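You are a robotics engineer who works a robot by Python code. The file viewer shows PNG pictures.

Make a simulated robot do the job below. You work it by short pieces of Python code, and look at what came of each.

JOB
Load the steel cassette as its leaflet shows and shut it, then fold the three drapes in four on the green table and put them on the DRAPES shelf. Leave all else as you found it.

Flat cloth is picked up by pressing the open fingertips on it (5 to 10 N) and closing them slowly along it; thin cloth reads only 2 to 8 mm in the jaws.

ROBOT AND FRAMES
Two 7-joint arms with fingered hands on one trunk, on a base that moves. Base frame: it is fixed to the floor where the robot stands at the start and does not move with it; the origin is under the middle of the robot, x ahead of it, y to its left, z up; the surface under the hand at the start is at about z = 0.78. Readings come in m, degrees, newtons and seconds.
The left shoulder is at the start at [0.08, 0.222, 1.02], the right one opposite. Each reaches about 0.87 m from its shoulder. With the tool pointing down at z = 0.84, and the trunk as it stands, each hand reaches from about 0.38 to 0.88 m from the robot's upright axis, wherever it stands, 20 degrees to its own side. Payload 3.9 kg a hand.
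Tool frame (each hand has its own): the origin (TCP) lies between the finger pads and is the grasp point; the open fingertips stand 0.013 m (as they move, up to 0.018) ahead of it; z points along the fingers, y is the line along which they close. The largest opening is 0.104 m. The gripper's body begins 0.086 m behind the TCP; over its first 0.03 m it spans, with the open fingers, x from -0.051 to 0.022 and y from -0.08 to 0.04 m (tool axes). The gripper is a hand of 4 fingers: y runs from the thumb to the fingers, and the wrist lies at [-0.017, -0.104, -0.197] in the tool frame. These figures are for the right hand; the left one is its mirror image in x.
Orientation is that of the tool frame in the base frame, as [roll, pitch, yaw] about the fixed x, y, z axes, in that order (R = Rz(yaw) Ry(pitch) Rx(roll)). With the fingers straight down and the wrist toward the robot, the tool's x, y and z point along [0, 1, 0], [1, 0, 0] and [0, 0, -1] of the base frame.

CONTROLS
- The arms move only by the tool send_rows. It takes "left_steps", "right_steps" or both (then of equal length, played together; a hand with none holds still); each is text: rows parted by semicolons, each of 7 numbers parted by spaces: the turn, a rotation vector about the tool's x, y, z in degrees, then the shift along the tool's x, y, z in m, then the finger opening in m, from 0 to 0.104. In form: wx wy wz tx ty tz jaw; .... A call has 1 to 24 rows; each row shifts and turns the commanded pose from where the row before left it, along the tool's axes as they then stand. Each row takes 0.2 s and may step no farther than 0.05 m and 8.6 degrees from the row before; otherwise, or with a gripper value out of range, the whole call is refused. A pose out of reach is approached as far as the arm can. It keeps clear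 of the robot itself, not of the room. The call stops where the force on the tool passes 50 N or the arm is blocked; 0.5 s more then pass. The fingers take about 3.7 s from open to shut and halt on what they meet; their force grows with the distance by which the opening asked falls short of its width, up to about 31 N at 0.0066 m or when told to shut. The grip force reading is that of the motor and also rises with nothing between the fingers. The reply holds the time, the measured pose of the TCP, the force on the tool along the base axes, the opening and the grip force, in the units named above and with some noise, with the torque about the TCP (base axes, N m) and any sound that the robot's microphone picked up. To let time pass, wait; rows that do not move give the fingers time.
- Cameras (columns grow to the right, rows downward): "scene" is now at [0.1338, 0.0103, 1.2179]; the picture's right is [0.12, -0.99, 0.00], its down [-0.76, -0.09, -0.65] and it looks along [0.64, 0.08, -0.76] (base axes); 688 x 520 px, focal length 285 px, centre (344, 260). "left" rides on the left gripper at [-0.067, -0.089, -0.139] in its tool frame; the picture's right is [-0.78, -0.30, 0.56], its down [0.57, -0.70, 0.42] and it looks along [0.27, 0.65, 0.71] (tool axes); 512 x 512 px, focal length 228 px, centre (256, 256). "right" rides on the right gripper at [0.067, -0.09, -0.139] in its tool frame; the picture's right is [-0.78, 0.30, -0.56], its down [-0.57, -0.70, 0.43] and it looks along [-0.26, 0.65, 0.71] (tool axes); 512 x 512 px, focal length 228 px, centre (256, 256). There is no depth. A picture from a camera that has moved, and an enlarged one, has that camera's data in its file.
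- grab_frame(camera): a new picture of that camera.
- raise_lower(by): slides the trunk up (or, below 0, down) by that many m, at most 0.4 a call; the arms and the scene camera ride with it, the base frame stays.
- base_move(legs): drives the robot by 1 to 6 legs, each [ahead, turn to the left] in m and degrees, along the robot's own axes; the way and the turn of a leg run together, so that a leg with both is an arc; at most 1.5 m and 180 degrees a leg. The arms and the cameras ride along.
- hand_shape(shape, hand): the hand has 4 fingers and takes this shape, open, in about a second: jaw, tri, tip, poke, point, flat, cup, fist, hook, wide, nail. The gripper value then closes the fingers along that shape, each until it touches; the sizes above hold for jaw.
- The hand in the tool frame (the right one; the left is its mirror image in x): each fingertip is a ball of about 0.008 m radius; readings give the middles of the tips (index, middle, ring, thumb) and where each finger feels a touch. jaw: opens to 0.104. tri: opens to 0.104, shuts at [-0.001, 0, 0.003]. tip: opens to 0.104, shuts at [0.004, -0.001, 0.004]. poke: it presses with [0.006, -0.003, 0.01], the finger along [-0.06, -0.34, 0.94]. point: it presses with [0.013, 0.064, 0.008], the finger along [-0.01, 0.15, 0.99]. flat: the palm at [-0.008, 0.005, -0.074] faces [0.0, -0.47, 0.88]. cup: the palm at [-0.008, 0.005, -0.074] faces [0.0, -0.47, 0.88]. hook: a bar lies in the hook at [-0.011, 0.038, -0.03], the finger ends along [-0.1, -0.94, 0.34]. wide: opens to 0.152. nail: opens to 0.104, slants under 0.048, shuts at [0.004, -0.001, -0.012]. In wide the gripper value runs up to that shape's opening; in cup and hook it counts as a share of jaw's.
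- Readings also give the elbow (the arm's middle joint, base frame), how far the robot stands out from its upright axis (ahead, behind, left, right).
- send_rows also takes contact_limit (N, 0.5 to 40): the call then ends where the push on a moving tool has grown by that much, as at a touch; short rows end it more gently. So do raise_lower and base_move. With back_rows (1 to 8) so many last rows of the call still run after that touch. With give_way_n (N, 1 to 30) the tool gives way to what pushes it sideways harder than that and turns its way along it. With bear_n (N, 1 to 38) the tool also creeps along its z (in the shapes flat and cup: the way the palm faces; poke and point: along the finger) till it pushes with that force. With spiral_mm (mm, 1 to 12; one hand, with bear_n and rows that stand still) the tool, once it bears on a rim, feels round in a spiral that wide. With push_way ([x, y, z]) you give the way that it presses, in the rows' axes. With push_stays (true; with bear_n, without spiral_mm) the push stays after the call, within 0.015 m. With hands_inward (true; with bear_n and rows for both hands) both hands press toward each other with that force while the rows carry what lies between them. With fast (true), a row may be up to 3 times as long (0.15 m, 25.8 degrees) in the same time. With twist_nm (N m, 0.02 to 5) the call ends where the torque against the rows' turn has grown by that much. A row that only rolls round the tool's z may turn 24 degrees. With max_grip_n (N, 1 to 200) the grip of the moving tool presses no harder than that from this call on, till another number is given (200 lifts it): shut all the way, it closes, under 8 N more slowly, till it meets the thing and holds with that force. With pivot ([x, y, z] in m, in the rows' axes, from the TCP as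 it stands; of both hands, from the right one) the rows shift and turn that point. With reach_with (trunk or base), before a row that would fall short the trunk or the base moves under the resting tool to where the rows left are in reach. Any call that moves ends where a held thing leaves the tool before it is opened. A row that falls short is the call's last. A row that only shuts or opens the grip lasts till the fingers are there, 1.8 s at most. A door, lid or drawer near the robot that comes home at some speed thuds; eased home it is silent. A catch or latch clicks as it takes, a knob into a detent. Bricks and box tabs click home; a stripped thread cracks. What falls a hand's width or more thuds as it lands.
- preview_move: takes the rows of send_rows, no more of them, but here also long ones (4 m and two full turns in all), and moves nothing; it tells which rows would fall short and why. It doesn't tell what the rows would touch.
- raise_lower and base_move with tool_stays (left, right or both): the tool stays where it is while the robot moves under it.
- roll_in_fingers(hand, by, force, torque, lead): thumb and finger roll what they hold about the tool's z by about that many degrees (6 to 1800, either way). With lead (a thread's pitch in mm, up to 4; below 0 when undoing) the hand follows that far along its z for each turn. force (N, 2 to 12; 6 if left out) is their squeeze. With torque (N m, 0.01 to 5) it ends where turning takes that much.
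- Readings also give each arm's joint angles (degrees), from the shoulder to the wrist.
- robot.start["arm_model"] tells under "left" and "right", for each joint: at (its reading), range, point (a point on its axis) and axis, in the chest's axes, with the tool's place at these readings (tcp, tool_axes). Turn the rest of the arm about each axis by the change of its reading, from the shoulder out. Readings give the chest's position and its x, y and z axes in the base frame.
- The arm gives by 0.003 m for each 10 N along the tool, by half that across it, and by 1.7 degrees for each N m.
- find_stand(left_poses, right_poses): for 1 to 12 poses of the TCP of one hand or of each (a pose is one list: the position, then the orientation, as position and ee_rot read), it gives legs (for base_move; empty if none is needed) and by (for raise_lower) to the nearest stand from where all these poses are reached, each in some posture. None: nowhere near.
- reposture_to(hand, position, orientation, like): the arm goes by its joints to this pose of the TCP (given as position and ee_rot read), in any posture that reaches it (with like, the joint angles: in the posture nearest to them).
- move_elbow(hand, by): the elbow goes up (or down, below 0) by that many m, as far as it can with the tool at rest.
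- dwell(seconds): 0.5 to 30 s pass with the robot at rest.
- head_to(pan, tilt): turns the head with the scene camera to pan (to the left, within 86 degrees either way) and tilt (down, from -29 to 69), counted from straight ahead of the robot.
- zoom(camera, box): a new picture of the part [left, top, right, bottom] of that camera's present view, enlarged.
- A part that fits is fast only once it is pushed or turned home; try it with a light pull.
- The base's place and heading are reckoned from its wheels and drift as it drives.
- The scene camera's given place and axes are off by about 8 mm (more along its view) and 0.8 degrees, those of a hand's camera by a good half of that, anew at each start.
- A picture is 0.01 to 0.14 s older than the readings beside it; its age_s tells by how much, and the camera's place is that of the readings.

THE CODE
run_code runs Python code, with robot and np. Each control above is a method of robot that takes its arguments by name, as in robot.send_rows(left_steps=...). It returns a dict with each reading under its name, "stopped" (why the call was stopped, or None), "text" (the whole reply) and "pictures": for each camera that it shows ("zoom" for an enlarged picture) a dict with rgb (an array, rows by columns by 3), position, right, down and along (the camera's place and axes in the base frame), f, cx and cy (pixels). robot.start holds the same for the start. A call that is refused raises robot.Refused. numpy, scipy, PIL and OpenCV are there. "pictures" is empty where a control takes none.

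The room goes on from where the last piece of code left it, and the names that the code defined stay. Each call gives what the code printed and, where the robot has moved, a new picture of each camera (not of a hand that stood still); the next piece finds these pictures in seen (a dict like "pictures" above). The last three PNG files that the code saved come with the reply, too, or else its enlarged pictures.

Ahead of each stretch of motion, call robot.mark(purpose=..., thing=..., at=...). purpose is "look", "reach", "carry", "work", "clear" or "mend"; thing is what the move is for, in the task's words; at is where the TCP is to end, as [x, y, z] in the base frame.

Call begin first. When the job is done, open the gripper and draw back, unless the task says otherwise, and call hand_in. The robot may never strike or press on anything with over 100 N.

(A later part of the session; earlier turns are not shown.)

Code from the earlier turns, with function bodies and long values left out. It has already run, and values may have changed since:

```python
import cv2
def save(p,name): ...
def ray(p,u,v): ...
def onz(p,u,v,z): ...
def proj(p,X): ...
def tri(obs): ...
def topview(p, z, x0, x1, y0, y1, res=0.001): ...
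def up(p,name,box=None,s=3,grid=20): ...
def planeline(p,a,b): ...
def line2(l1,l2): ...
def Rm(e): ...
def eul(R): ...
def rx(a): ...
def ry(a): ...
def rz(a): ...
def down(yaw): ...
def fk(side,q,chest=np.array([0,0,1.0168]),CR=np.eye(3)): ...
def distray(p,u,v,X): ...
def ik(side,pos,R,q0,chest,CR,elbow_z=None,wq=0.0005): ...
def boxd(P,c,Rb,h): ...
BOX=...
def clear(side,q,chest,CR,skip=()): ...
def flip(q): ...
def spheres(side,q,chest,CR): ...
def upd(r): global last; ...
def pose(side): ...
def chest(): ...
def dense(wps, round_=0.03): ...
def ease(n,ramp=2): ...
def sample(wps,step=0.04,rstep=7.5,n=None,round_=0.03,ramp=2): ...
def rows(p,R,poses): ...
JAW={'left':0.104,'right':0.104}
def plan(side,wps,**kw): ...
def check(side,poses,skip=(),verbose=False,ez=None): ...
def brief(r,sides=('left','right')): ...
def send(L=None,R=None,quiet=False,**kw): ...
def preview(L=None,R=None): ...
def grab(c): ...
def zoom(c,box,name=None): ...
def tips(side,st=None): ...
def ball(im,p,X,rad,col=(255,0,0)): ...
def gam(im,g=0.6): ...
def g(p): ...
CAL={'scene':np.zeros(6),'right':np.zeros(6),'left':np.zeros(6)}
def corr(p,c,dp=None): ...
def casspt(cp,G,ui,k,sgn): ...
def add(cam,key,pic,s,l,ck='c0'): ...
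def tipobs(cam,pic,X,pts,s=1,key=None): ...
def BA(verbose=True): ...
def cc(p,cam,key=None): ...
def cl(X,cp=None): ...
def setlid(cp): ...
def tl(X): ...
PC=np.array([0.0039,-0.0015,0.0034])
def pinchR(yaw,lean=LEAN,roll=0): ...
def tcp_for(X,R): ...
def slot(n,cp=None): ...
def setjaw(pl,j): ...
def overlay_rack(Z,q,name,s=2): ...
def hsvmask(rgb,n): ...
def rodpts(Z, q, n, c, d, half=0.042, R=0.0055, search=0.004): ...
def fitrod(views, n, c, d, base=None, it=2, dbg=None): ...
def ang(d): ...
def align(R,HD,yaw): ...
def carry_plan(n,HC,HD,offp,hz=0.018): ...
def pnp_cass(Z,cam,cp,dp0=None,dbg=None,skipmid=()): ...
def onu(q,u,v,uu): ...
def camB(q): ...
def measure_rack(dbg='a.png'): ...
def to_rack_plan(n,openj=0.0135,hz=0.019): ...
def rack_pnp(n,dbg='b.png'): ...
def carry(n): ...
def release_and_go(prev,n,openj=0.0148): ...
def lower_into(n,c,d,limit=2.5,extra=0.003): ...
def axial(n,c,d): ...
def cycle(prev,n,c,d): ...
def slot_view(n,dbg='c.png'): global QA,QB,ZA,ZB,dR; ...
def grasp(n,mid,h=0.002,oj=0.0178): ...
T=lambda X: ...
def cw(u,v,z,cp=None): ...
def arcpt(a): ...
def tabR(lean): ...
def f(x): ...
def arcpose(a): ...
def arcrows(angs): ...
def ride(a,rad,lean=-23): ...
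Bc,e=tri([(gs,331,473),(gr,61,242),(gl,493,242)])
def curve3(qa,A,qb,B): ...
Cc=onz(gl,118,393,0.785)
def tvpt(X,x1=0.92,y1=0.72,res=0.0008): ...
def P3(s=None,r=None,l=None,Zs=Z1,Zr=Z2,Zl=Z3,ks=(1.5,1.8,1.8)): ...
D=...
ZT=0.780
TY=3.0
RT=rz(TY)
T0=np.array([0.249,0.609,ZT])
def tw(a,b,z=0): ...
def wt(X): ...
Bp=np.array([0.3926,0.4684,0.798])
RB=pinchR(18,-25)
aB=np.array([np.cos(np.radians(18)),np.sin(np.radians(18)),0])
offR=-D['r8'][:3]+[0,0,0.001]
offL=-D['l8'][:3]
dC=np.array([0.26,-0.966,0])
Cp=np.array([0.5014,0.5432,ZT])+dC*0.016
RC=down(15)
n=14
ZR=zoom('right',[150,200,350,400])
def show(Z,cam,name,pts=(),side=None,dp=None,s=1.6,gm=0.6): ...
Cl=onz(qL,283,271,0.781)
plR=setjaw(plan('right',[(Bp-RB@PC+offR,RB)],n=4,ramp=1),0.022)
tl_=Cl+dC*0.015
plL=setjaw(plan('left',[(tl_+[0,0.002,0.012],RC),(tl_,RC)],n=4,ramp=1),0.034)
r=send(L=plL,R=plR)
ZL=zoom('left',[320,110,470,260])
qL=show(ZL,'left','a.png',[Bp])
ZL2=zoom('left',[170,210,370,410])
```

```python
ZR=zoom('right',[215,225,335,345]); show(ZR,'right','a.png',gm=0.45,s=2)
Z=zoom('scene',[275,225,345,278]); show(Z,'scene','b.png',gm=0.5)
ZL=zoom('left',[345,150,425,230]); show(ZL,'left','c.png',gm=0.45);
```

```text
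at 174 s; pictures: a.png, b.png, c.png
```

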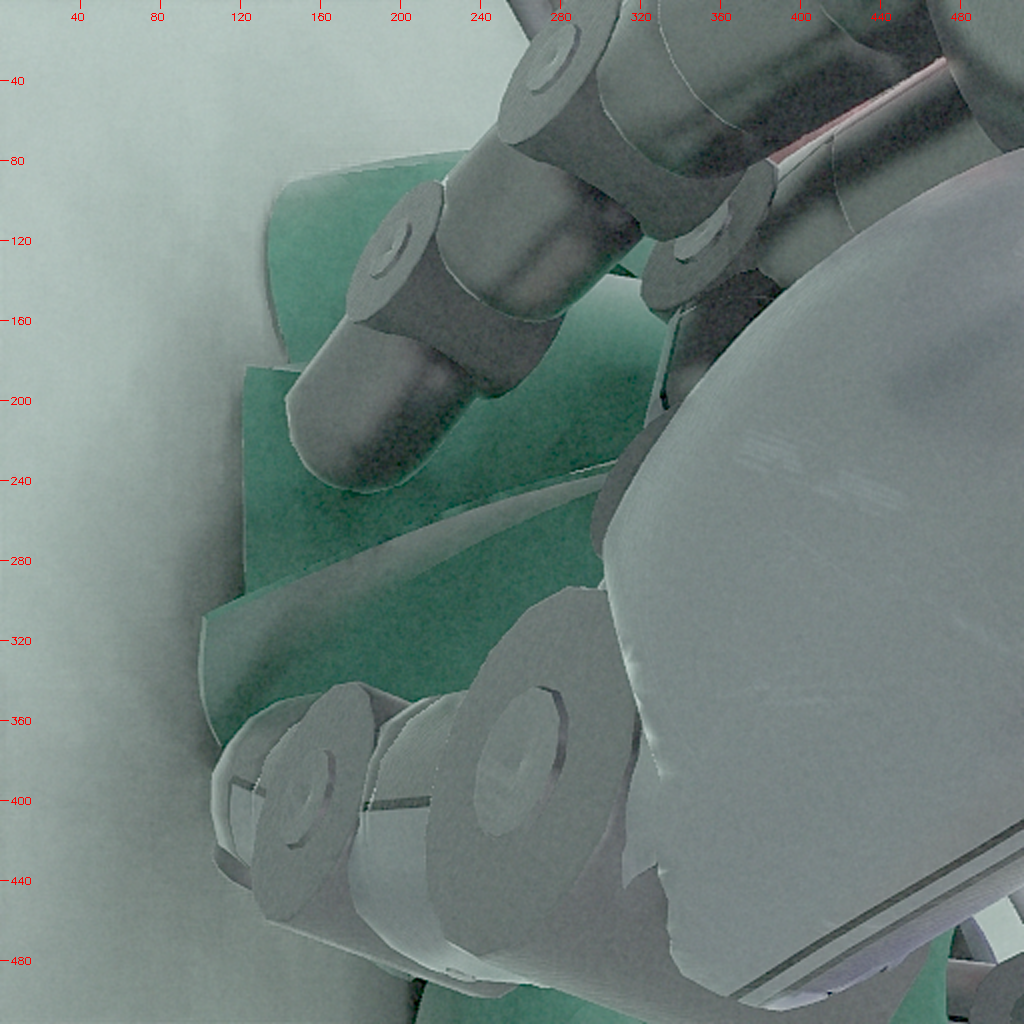

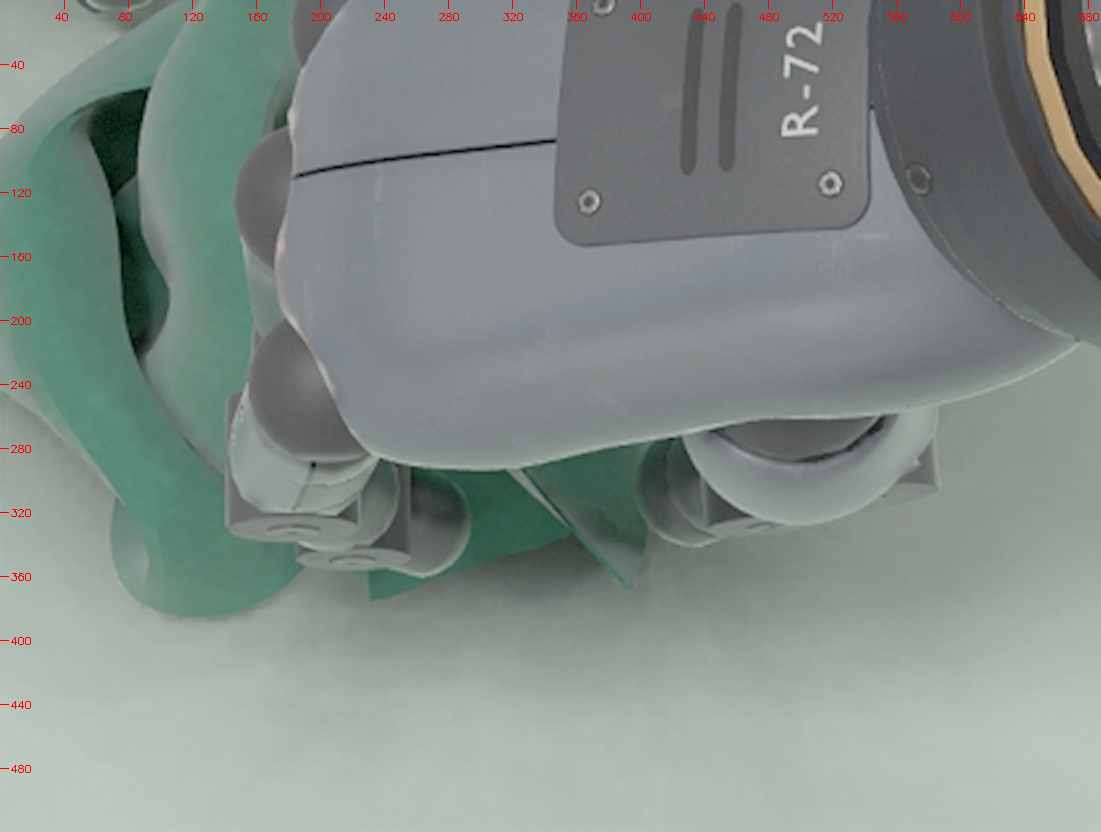

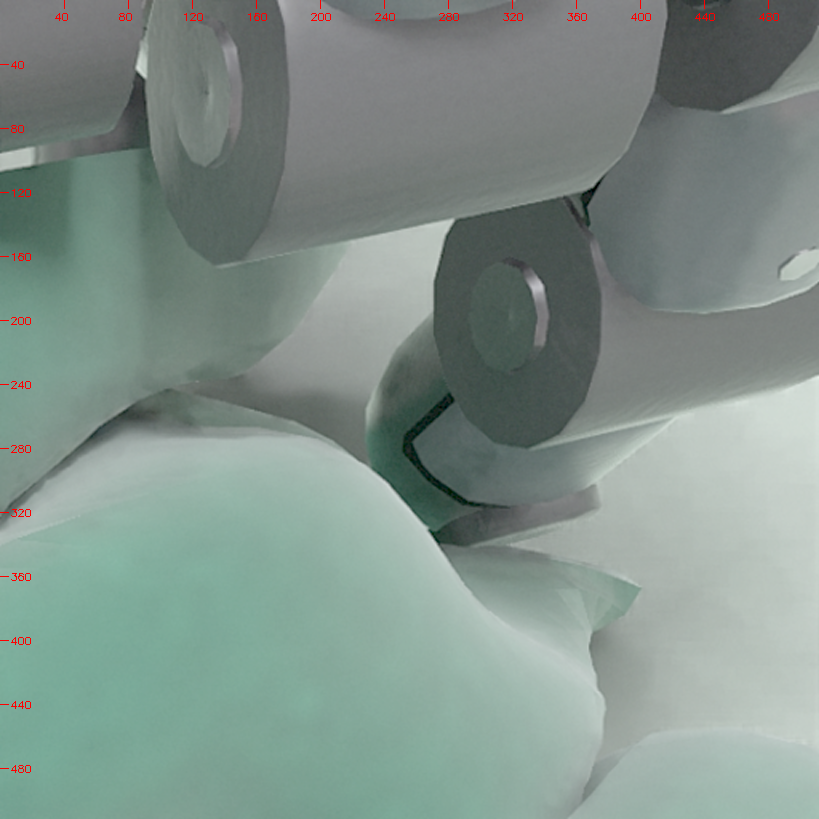

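```python
robot.mark(purpose='work',thing='green drape',at=list(pose('left')[0]))
p,R=pose('right'); r=send(R=[(p+[0,0,0.002],R,0.012),(p+[0,0,0.002],R,0.0)],max_grip_n=20); print(r['right_fingertips'])
p,R=pose('left'); r=send(L=[(p+[0,0,-0.004],R,0.034),(p+[0,0,-0.009],R,0.034)],contact_limit=3)
p,R=pose('left'); r=send(L=[(p,R,0.034),(p,R,0.022),(p,R,0.011),(p,R,0.0)],bear_n=6,max_grip_n=25); print(r['left_fingertips'])
ZL2=zoom('left',[190,220,330,360]); show(ZL2,'left','a.png',gm=0.5); ZR=zoom('right',[215,225,335,345]); show(ZR,'right','b.png',gm=0.45);
```

```text
t=176.1 stop=None
 right p=[0.3934, 0.4684, 0.8069] rot=[170.3, 23.5, -179.5] F=[0.1, 0.9, -0.2] M=[-0.08, 0.01, -0.03] open=0.0 grip=19.8 q=[38.0, 36.3, -54.4, 116.4, 47.4, -50.6, -23.7] elbow=[0.174, 0.027, 0.92]
  | right joints allow a turn about the tool's z of: [90.0, -220.0]
[[0.0054, -0.0103, -0.0014], [-0.0111, -0.0015, -0.0492], [-0.0294, -0.007, -0.0579], [-0.0049, 0.0038, -0.0007]]
t=177.2 stop=stopped in row 2 (left hand): the force on the tool changed by as much as was asked; the commanded pose now lies on the row's line, as far along as the tool got
 left p=[0.5039, 0.5332, 0.7944] rot=[180.0, 0.0, 14.7] F=[0.2, 0.1, 0.5] M=[-0.06, -0.01, 0.0] open=0.0335 grip=0.1 q=[44.6, 39.0, -32.5, 83.2, 81.6, -76.1, -45.3] elbow=[0.1579, 0.7421, 0.9591]
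  | left joints allow a turn about the tool's z of: [60.0, -100.0]
  | stopped in row 2 (left hand): the force on the tool changed by as much as was asked; the commanded pose now lies on the row's line, as far along as the tool got
t=179.6 stop=None
 left p=[0.5037, 0.5319, 0.793] rot=[179.7, -0.1, 14.7] F=[-0.1, -0.5, 7.7] M=[-0.08, 0.06, -0.01] open=0.0049 grip=25.0 q=[44.5, 38.8, -32.5, 83.0, 81.6, -75.8, -45.6] elbow=[0.158, 0.7408, 0.9581]
  | left_mean force: [0.07, -0.33, 4.47]
  | right_mean force: [0.34, 0.88, -0.29]
  | left joints allow a turn about the tool's z of: [60.0, -100.0]
[[-0.0081, 0.0081, 0.0026], [0.0111, 0.005, 0.0011], [0.0302, -0.0055, -0.0638], [-0.001, -0.0041, 0.0013]]
at 180 s; pictures: scene, right, left, a.png, b.png
```

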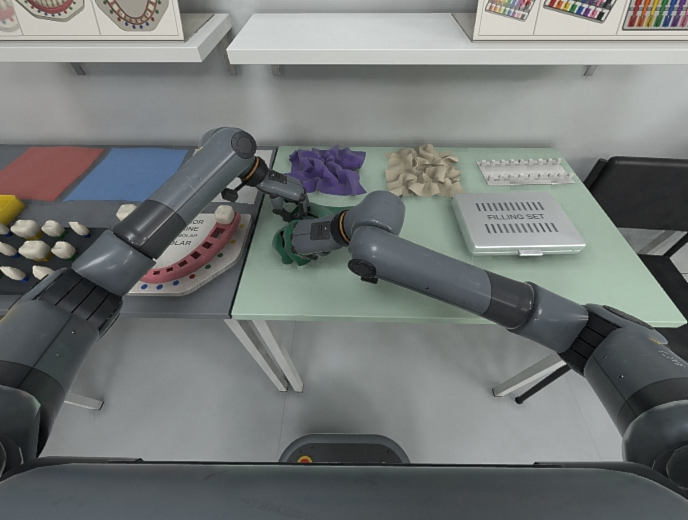

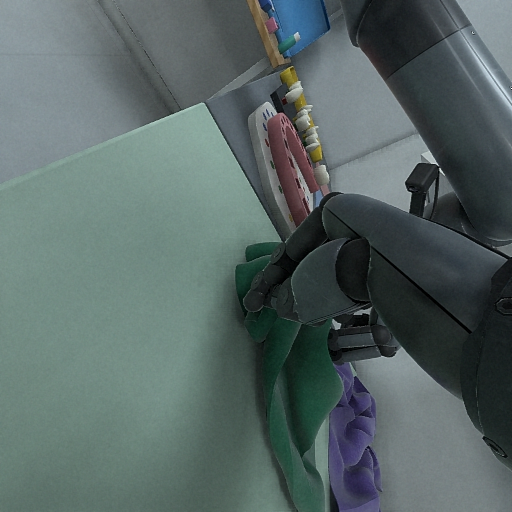

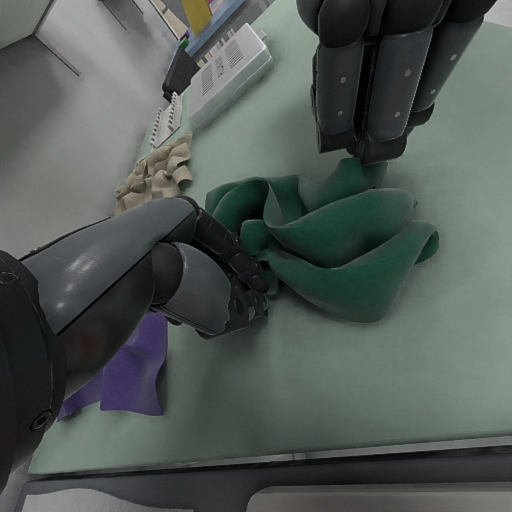

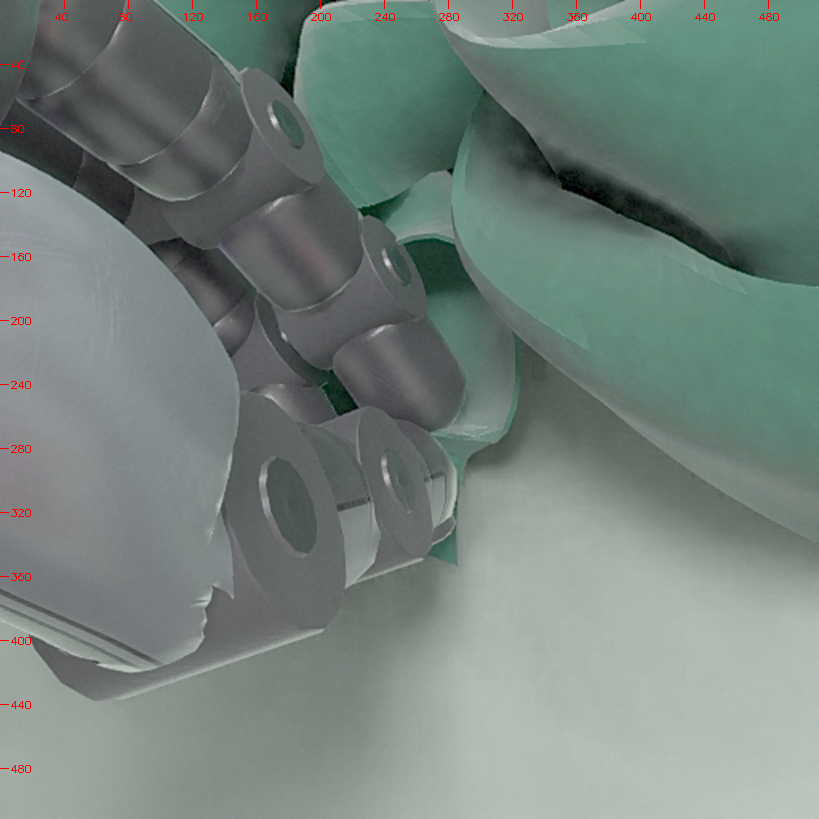

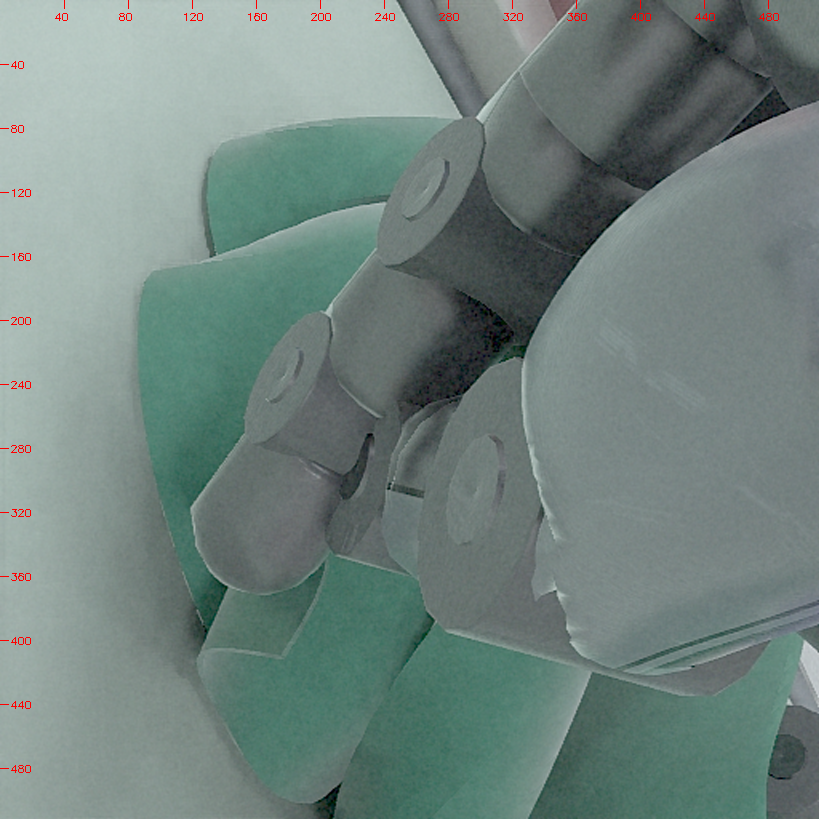

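```python
pl_,Rl_=pose('left'); pr_,Rr_=pose('right')
robot.mark(purpose='carry',thing='green drape',at=[0.45,0.55,1.1])
r=send(L=[(pl_+[0,0.15*z,z],Rl_,0) for z in (0.008,0.02,0.035,0.05)],R=[(pr_+[-0.3*z,-0.5*z,z],Rr_,0) for z in (0.008,0.02,0.035,0.05)])
ZR=zoom('right',[170,200,370,400]); show(ZR,'right','b.png',gm=0.5);
ZL2=zoom('left',[190,110,460,380]); show(ZL2,'left','a.png',gm=0.5);
```

```text
t=180.8 stop=None
 left p=[0.5031, 0.5397, 0.8398] rot=[179.9, -0.1, 14.7] F=[0.1, -0.2, -0.4] M=[0.0, 0.02, -0.02] open=0.0009 grip=24.9 q=[46.7, 41.2, -30.0, 85.9, 83.6, -80.0, -42.5] elbow=[0.161, 0.75, 0.9739]
 right p=[0.3782, 0.4431, 0.8577] rot=[170.3, 23.6, -179.5] F=[0.3, 0.8, -0.5] M=[-0.04, 0.04, -0.02] open=0.0 grip=19.8 q=[38.5, 42.3, -49.5, 125.5, 51.9, -55.3, -21.1] elbow=[0.1728, 0.0012, 0.939]
  | left joints allow a turn about the tool's z of: [70.0, -110.0]
  | right joints allow a turn about the tool's z of: [100.0, -220.0]
at 182 s; pictures: scene, right, left, b.png, a.png
```

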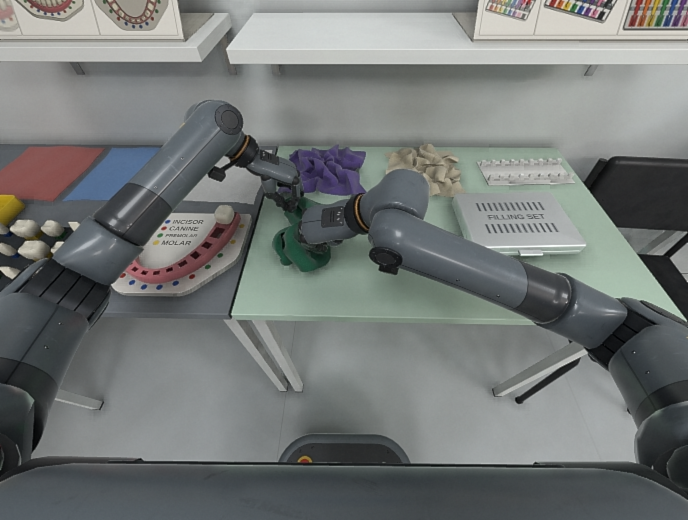

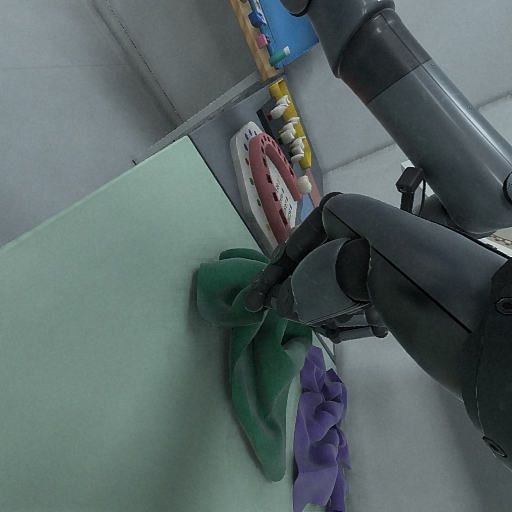

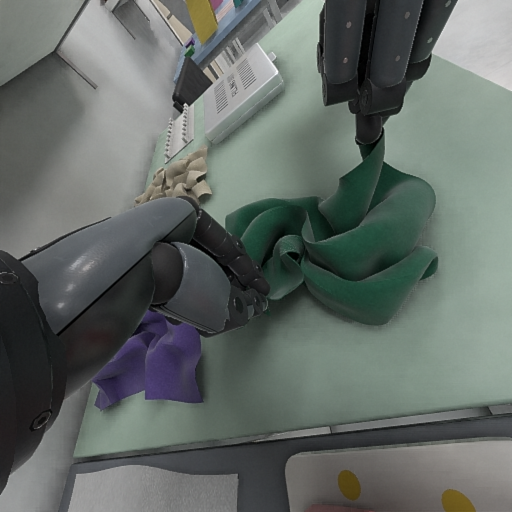

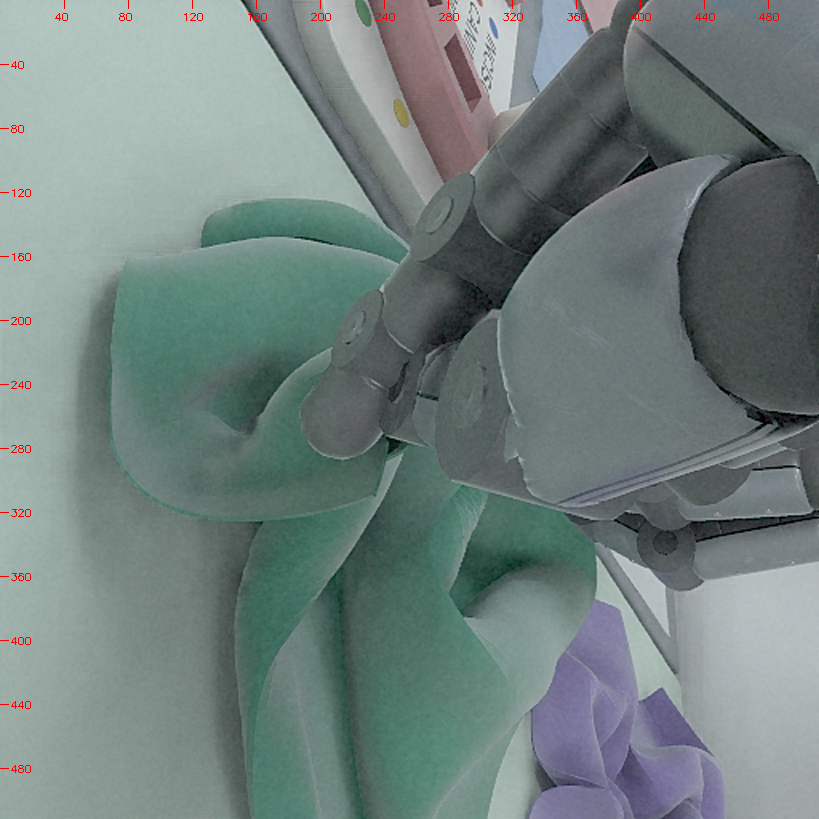

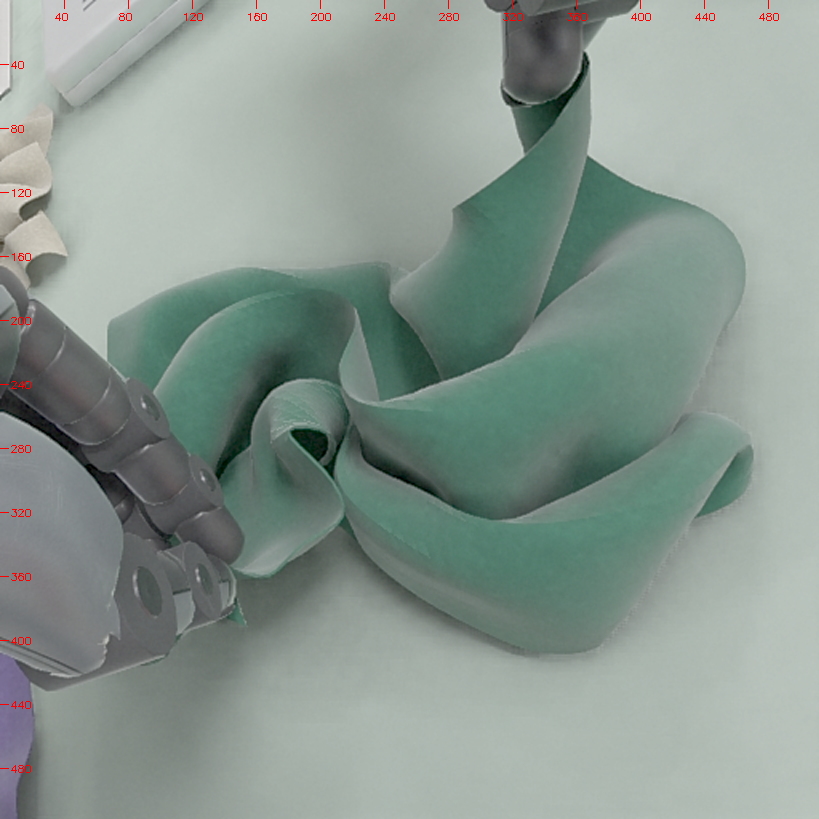

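```python
n=11
RR=pinchR(5,-15)
plL=plan('left',[([0.48,0.555,0.95],down(12),0),([0.44,0.52,1.07],down(10),0)],n=n); plR=plan('right',[([0.39,0.39,0.94],RR,0),([0.42,0.31,1.05],RR,0)],n=n)
check('left',plL);check('right',plR)
r=send(L=plL,R=plR)
Z=zoom('scene',[220,110,460,292],'a.png')
```

```text
end q [ 63.  48. -20.  97.  99. -99. -25.] {'table': (0.083, 'hand', 0), 'shelf': (0.092, 'wrist', 1), 'shelf2': (0.091, 'wrist', 1), 'wall': (0.309, 'hand', 0), 'cass': (0.377, 'hand', 0), 'model': (0.094, 'hand', 0), 'leaflet': (0.369, 'hand', 9)}
end q [ 51.  55. -20. 123.  87. -80. -14.] {'table': (0.103, 'hand', 0), 'shelf': (0.185, 'hand', 10), 'shelf2': (0.322, 'hand', 3), 'wall': (0.415, 'hand', 10), 'cass': (0.204, 'fore', 0), 'model': (0.167, 'hand', 0), 'leaflet': (0.252, 'neck', 10)}
t=184.3 stop=None
 left p=[0.441, 0.5198, 1.0692] rot=[-179.8, 0.2, 10.0] F=[0.1, 0.1, -0.4] M=[-0.05, 0.0, 0.01] open=0.0 grip=25.2 q=[62.5, 47.4, -19.0, 97.0, 98.2, -99.6, -24.8] elbow=[0.1889, 0.7598, 1.058]
 right p=[0.4207, 0.3103, 1.0497] rot=[173.1, 13.6, 168.4] F=[0.3, 0.8, -0.3] M=[-0.08, 0.03, -0.01] open=0.0 grip=2.6 q=[50.8, 56.0, -20.2, 122.6, 86.9, -78.9, -13.9] elbow=[0.192, -0.0418, 1.035]
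  | left joints allow a turn about the tool's z of: [70.0, -220.0]
  | right joints allow a turn about the tool's z of: [160.0, -170.0]
at 184 s; pictures: scene, right, left, a.png
```

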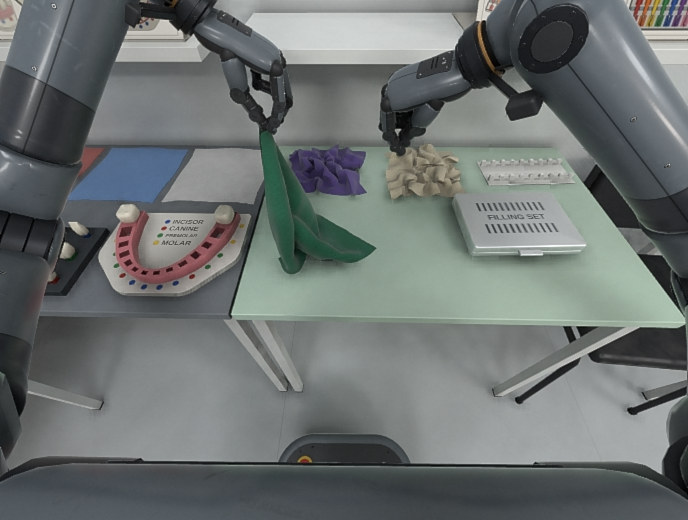

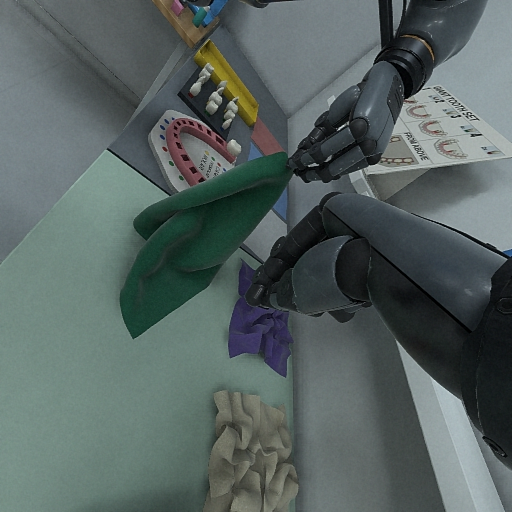

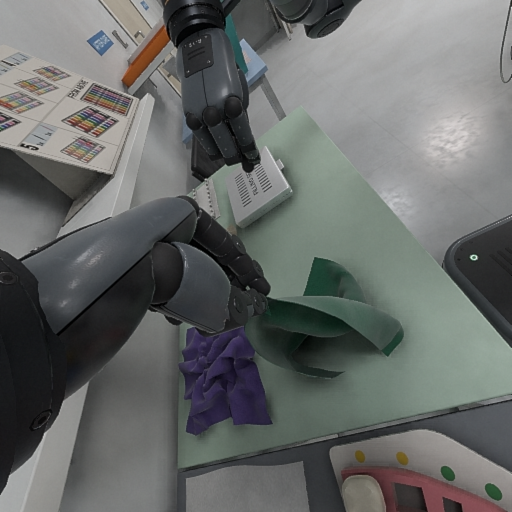

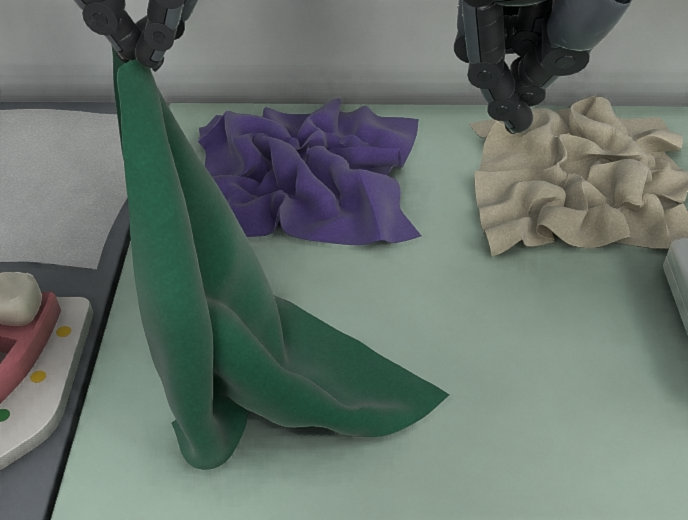

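```python
ZL=zoom('left',[235,230,425,420]); qL=show(ZL,'left','a.png',gm=0.5,s=1.8)
ZR=zoom('right',[105,140,315,350]); qR=show(ZR,'right','b.png',gm=0.5,s=1.8)
ZS=zoom('scene',[250,180,385,282]); qS=show(ZS,'scene','c.png',dp=D['s8'],gm=0.5,s=1.5)
```

```text
at 186 s; pictures: a.png, b.png, c.png
```

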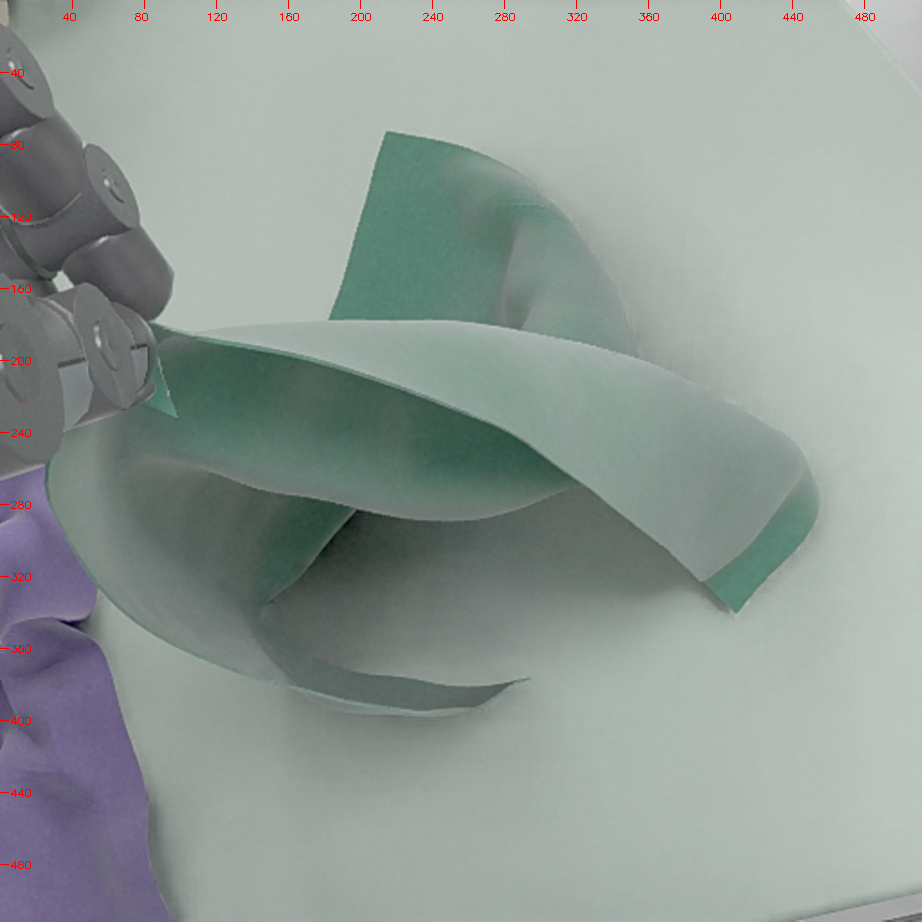

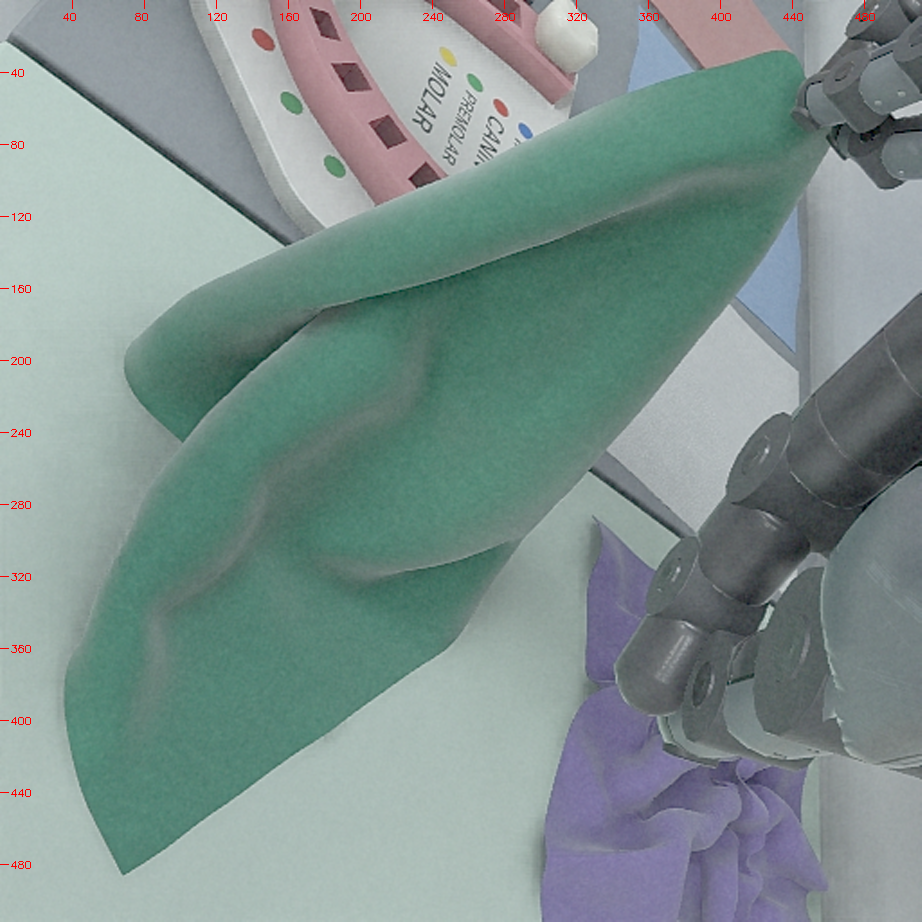

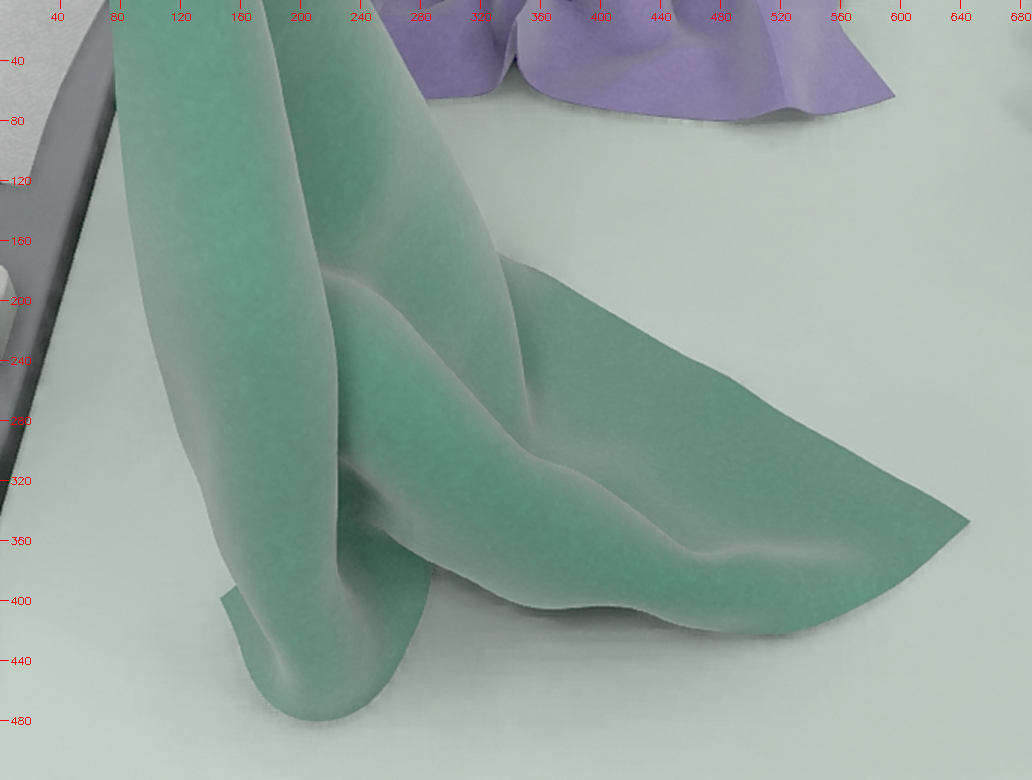

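```python
print('A',tri([(qL,408,340),(qS,147,398)]),'B',tri([(qL,214,73),(qR,68,485),(qS,646,347)]),'A2',onz(qL,294,377,0.785))
robot.mark(purpose='work',thing='green drape',at=[0.44,0.52,1.19])
upd(robot.hand_shape(shape='tri',hand='right'))
r=upd(robot.raise_lower(by=0.12)); brief(r)
JAW['right']=0.104
def hand(ydir,zdir):
    z=np.array(zdir,float);z/=np.linalg.norm(z);y=np.array(ydir,float);y=y-z*(y@z);y/=np.linalg.norm(y);return np.array([np.cross(y,z),y,z]).T
RA=hand([1,0,0],[0,np.cos(np.radians(35)),-np.sin(np.radians(35))])
n=15
plL=plan('left',[([0.44,0.52,1.195],down(100),0)],n=n); plR=setjaw(plan('right',[([0.42,0.29,0.94],RA)],n=n),0.045)
check('left',plL);check('right',plR);preview(L=plL,R=plR)
```

```text
A (array([0.3906, 0.5437, 0.787 ]), [0.0016, 0.0016]) B (array([0.4392, 0.3221, 0.7798]), [0.0014, 0.0008, 0.0019]) A2 [0.4584 0.5483 0.785 ]
t=189.0 stop=None
 left p=[0.4416, 0.5198, 1.188] rot=[-179.8, 0.2, 10.0] F=[-0.1, 0.4, -0.4] M=[-0.09, -0.02, 0.0] open=0.0 grip=25.3 q=[62.9, 48.2, -19.9, 97.0, 99.0, -98.8, -24.9] elbow=[0.1879, 0.762, 1.181]
 right p=[0.4214, 0.3104, 1.1687] rot=[173.2, 13.6, 168.3] F=[0.5, 0.6, -0.3] M=[-0.06, 0.05, 0.01] open=0.0952 grip=0.0 q=[50.7, 55.5, -19.9, 122.6, 86.5, -79.3, -13.9] elbow=[0.1921, -0.041, 1.152]
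end q [  66.   53.  -35.  120.   57. -109.   69.] {'table': (0.337, 'elbow', 2), 'shelf': (0.175, 'hand', 4), 'shelf2': (0.209, 'hand', 10), 'wall': (0.363, 'hand', 6), 'cass': (0.539, 'hand', 0), 'model': (0.277, 'elbow', 1), 'leaflet': (0.368, 'hand', 0)}
end q [ -2.  34. -16. 124.  49. -47.  51.] {'table': (0.142, 'hand', 14), 'shelf': (0.164, 'hand', 7), 'shelf2': (0.368, 'hand', 1), 'wall': (0.394, 'hand', 7), 'cass': (0.158, 'hand', 14), 'model': (0.38, 'hand', 14), 'leaflet': (0.212, 'hand', 8)}
every row is in reach
left fingertips at the last pose, as now bent (base frame): [[0.447, 0.514, 1.193], [0.441, 0.531, 1.194], [0.429, 0.549, 1.26], [0.435, 0.519, 1.195]]
right fingertips at the last pose, as now bent (base frame): [[0.474, 0.3, 0.948], [0.479, 0.287, 0.929], [0.412, 0.228, 0.947], [0.359, 0.29, 0.94]]
at 191 s; pictures: scene, right, left
```

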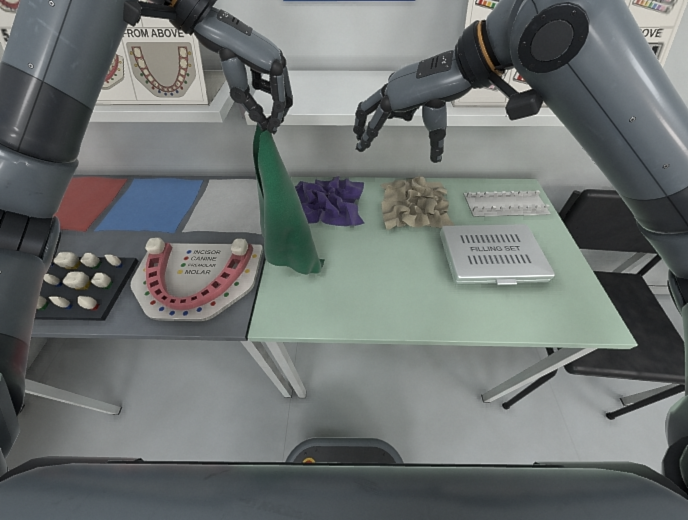

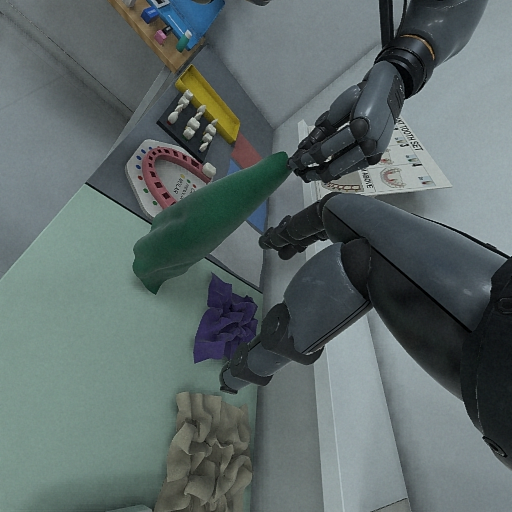

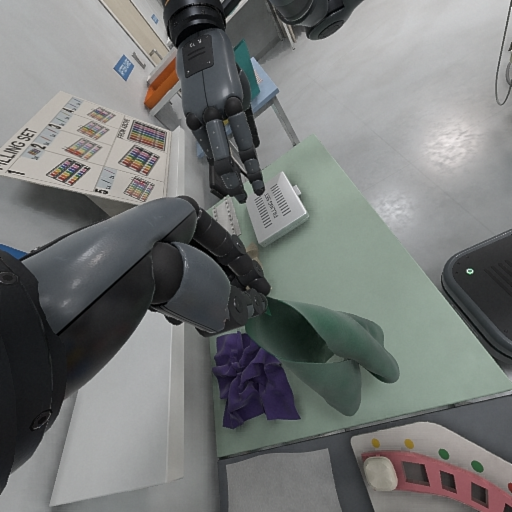

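```python
ZL=zoom('left',[245,275,410,440]); qL=show(ZL,'left','a.png',gm=0.45,s=1.8)
ZS=zoom('scene',[215,115,365,285]); qS=show(ZS,'scene','c.png',dp=D['s8'],gm=0.45,s=1.5)
ZR=zoom('right',[120,140,300,320]); qR=show(ZR,'right','b.png',gm=0.5,s=1.5)
```

```text
at 194 s; pictures: a.png, c.png, b.png
```

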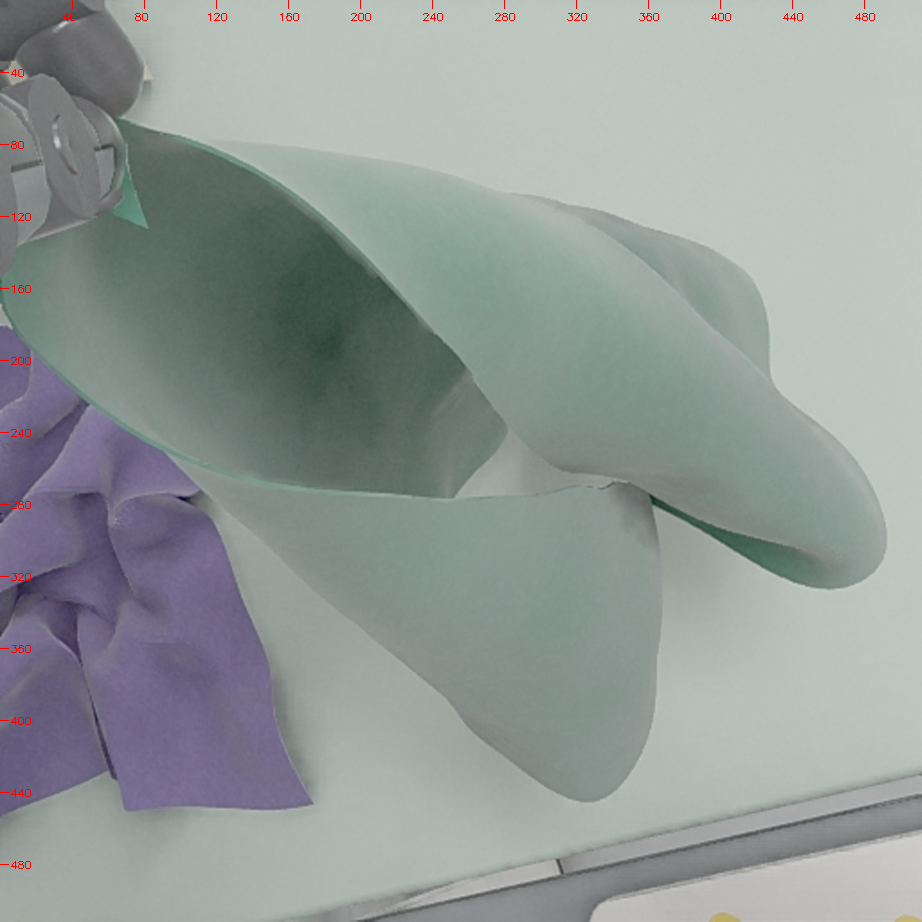

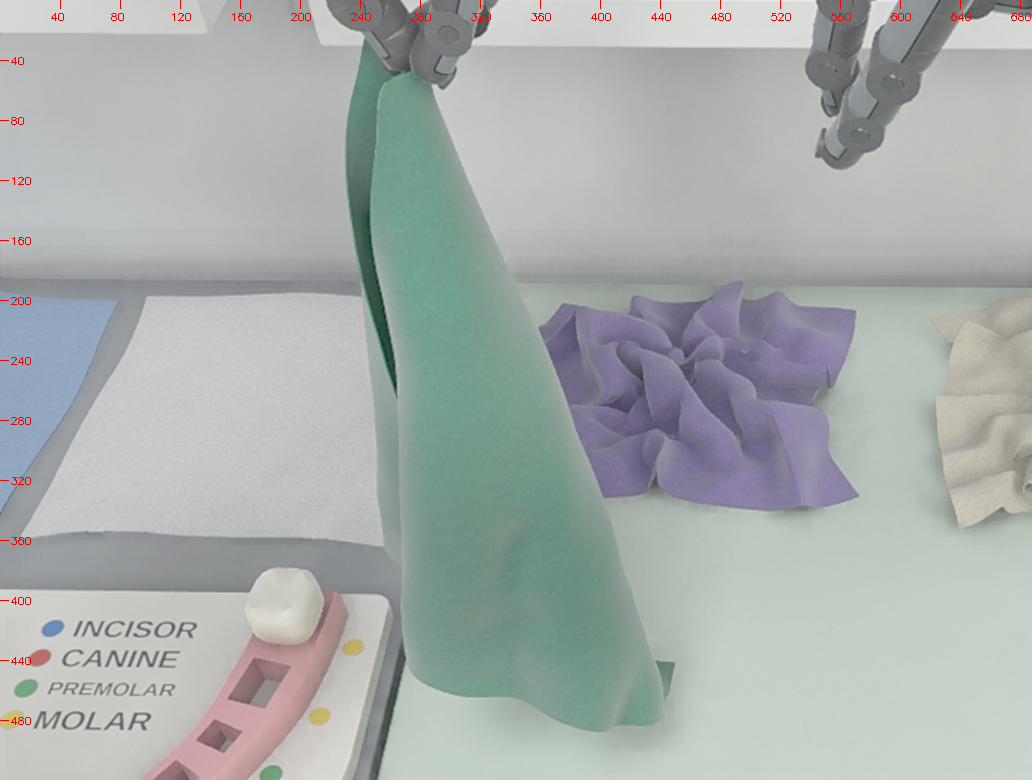

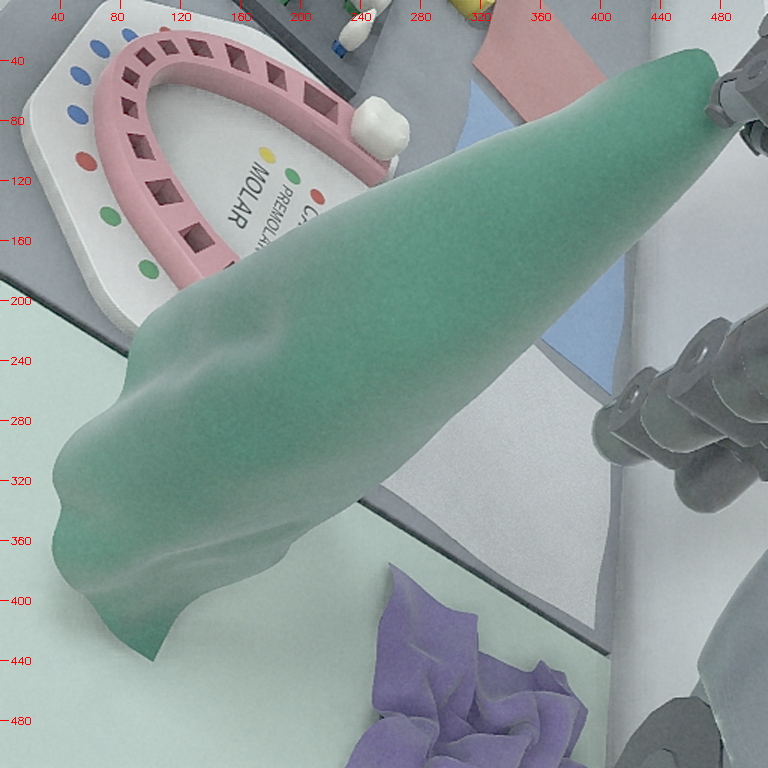

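```python
RLd=down(-28)
p0=tw(0.305,0.075,0.455)
n=10
plL=plan('left',[(pose('left')[0]+[0.02,0.005,0.04],down(0),0),(p0,RLd,0)],n=n)
plR=setjaw(plan('right',[([0.42,0.02,1.02],down(150))],n=n),0.04)
lay=sample([(p0,RLd,0),(tw(0.27,0.11,0.385),RLd,0),(tw(0.07,0.33,0.10),down(-20),0),(tw(0.02,0.39,0.022),down(-20),0)],step=0.032)
check('left',plL+lay);check('right',plR);preview(L=plL,R=plR); print(len(lay)); preview(L=[plL[-1]]+lay)
```

```text
7 [0.5412 0.5458 1.2338] [ 103.   29.  -47.   21.  108. -115.  -87.] 0.011
8 [0.5521 0.5486 1.2346] [ 103.   29.  -45.   21.  106. -115.  -90.] 0.019
9 [0.5575 0.5501 1.235 ] [ 103.   29.  -45.   21.  105. -115.  -92.] 0.023
10 [0.5534 0.5455 1.2263] [ 102.   28.  -46.   21.  106. -115.  -91.] 0.019
11 [0.5451 0.5363 1.2089] [ 101.   27.  -47.   21.  107. -115.  -91.] 0.013
12 [0.5327 0.5225 1.1828] [ 100.   25.  -47.   21.  108. -115.  -91.] 0.004
end q [ 55.  19. -76.  93.  79. -54. -38.] {'table': (0.036, 'hand', 30), 'shelf': (0.111, 'hand', 13), 'shelf2': (0.174, 'neck', 14), 'wall': (0.22, 'wrist', 12), 'cass': (0.126, 'hand', 30), 'model': (0.166, 'elbow', 30), 'leaflet': (0.287, 'hand', 18)}
end q [ 10.  68.   7. 108.  96. -82. -36.] {'table': (0.254, 'hand', 9), 'shelf': (0.182, 'hand', 6), 'shelf2': (0.378, 'hand', 0), 'wall': (0.412, 'hand', 5), 'cass': (0.22, 'hand', 9), 'model': (0.46, 'hand', 0), 'leaflet': (0.202, 'hand', 5)}
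left hand would fall short: row 8, 9, 10 (row 8: joint 6 at its end (1 is at the shoulder); short by 0.017 m and 5.0 degrees; no clear posture reaches the last pose from here; it does with the base 0.1 m ahead and 0.0 to the left; it does with the tool turned by [9.0, -29.0, 0.0] degrees about the base axes; with reach_with the robot looks for a place from which the rows are in reach)
left fingertips at the last pose, as now bent (base frame): [[0.547, 0.547, 1.234], [0.565, 0.541, 1.235], [0.585, 0.54, 1.301], [0.559, 0.554, 1.236]]
right fingertips at the last pose, as now bent (base frame): [[0.438, 0.075, 1.017], [0.459, 0.066, 1.017], [0.443, -0.001, 1.075], [0.39, -0.032, 1.02]]
21
left hand would fall short: row 1, 2, 3, 4, 15, 16, 17, 18, 19, 20, 21, 22 (row 1: joint 6 at its end (1 is at the shoulder); short by 0.032 m and 10.0 degrees; another posture of the arm reaches the last pose; with reach_with the robot looks for a place from which the rows are in reach)
left fingertips at the last pose, as now bent (base frame): [[0.281, 0.216, 0.8], [0.299, 0.213, 0.801], [0.319, 0.215, 0.868], [0.291, 0.224, 0.802]]
at 197 s; pictures: scene
```

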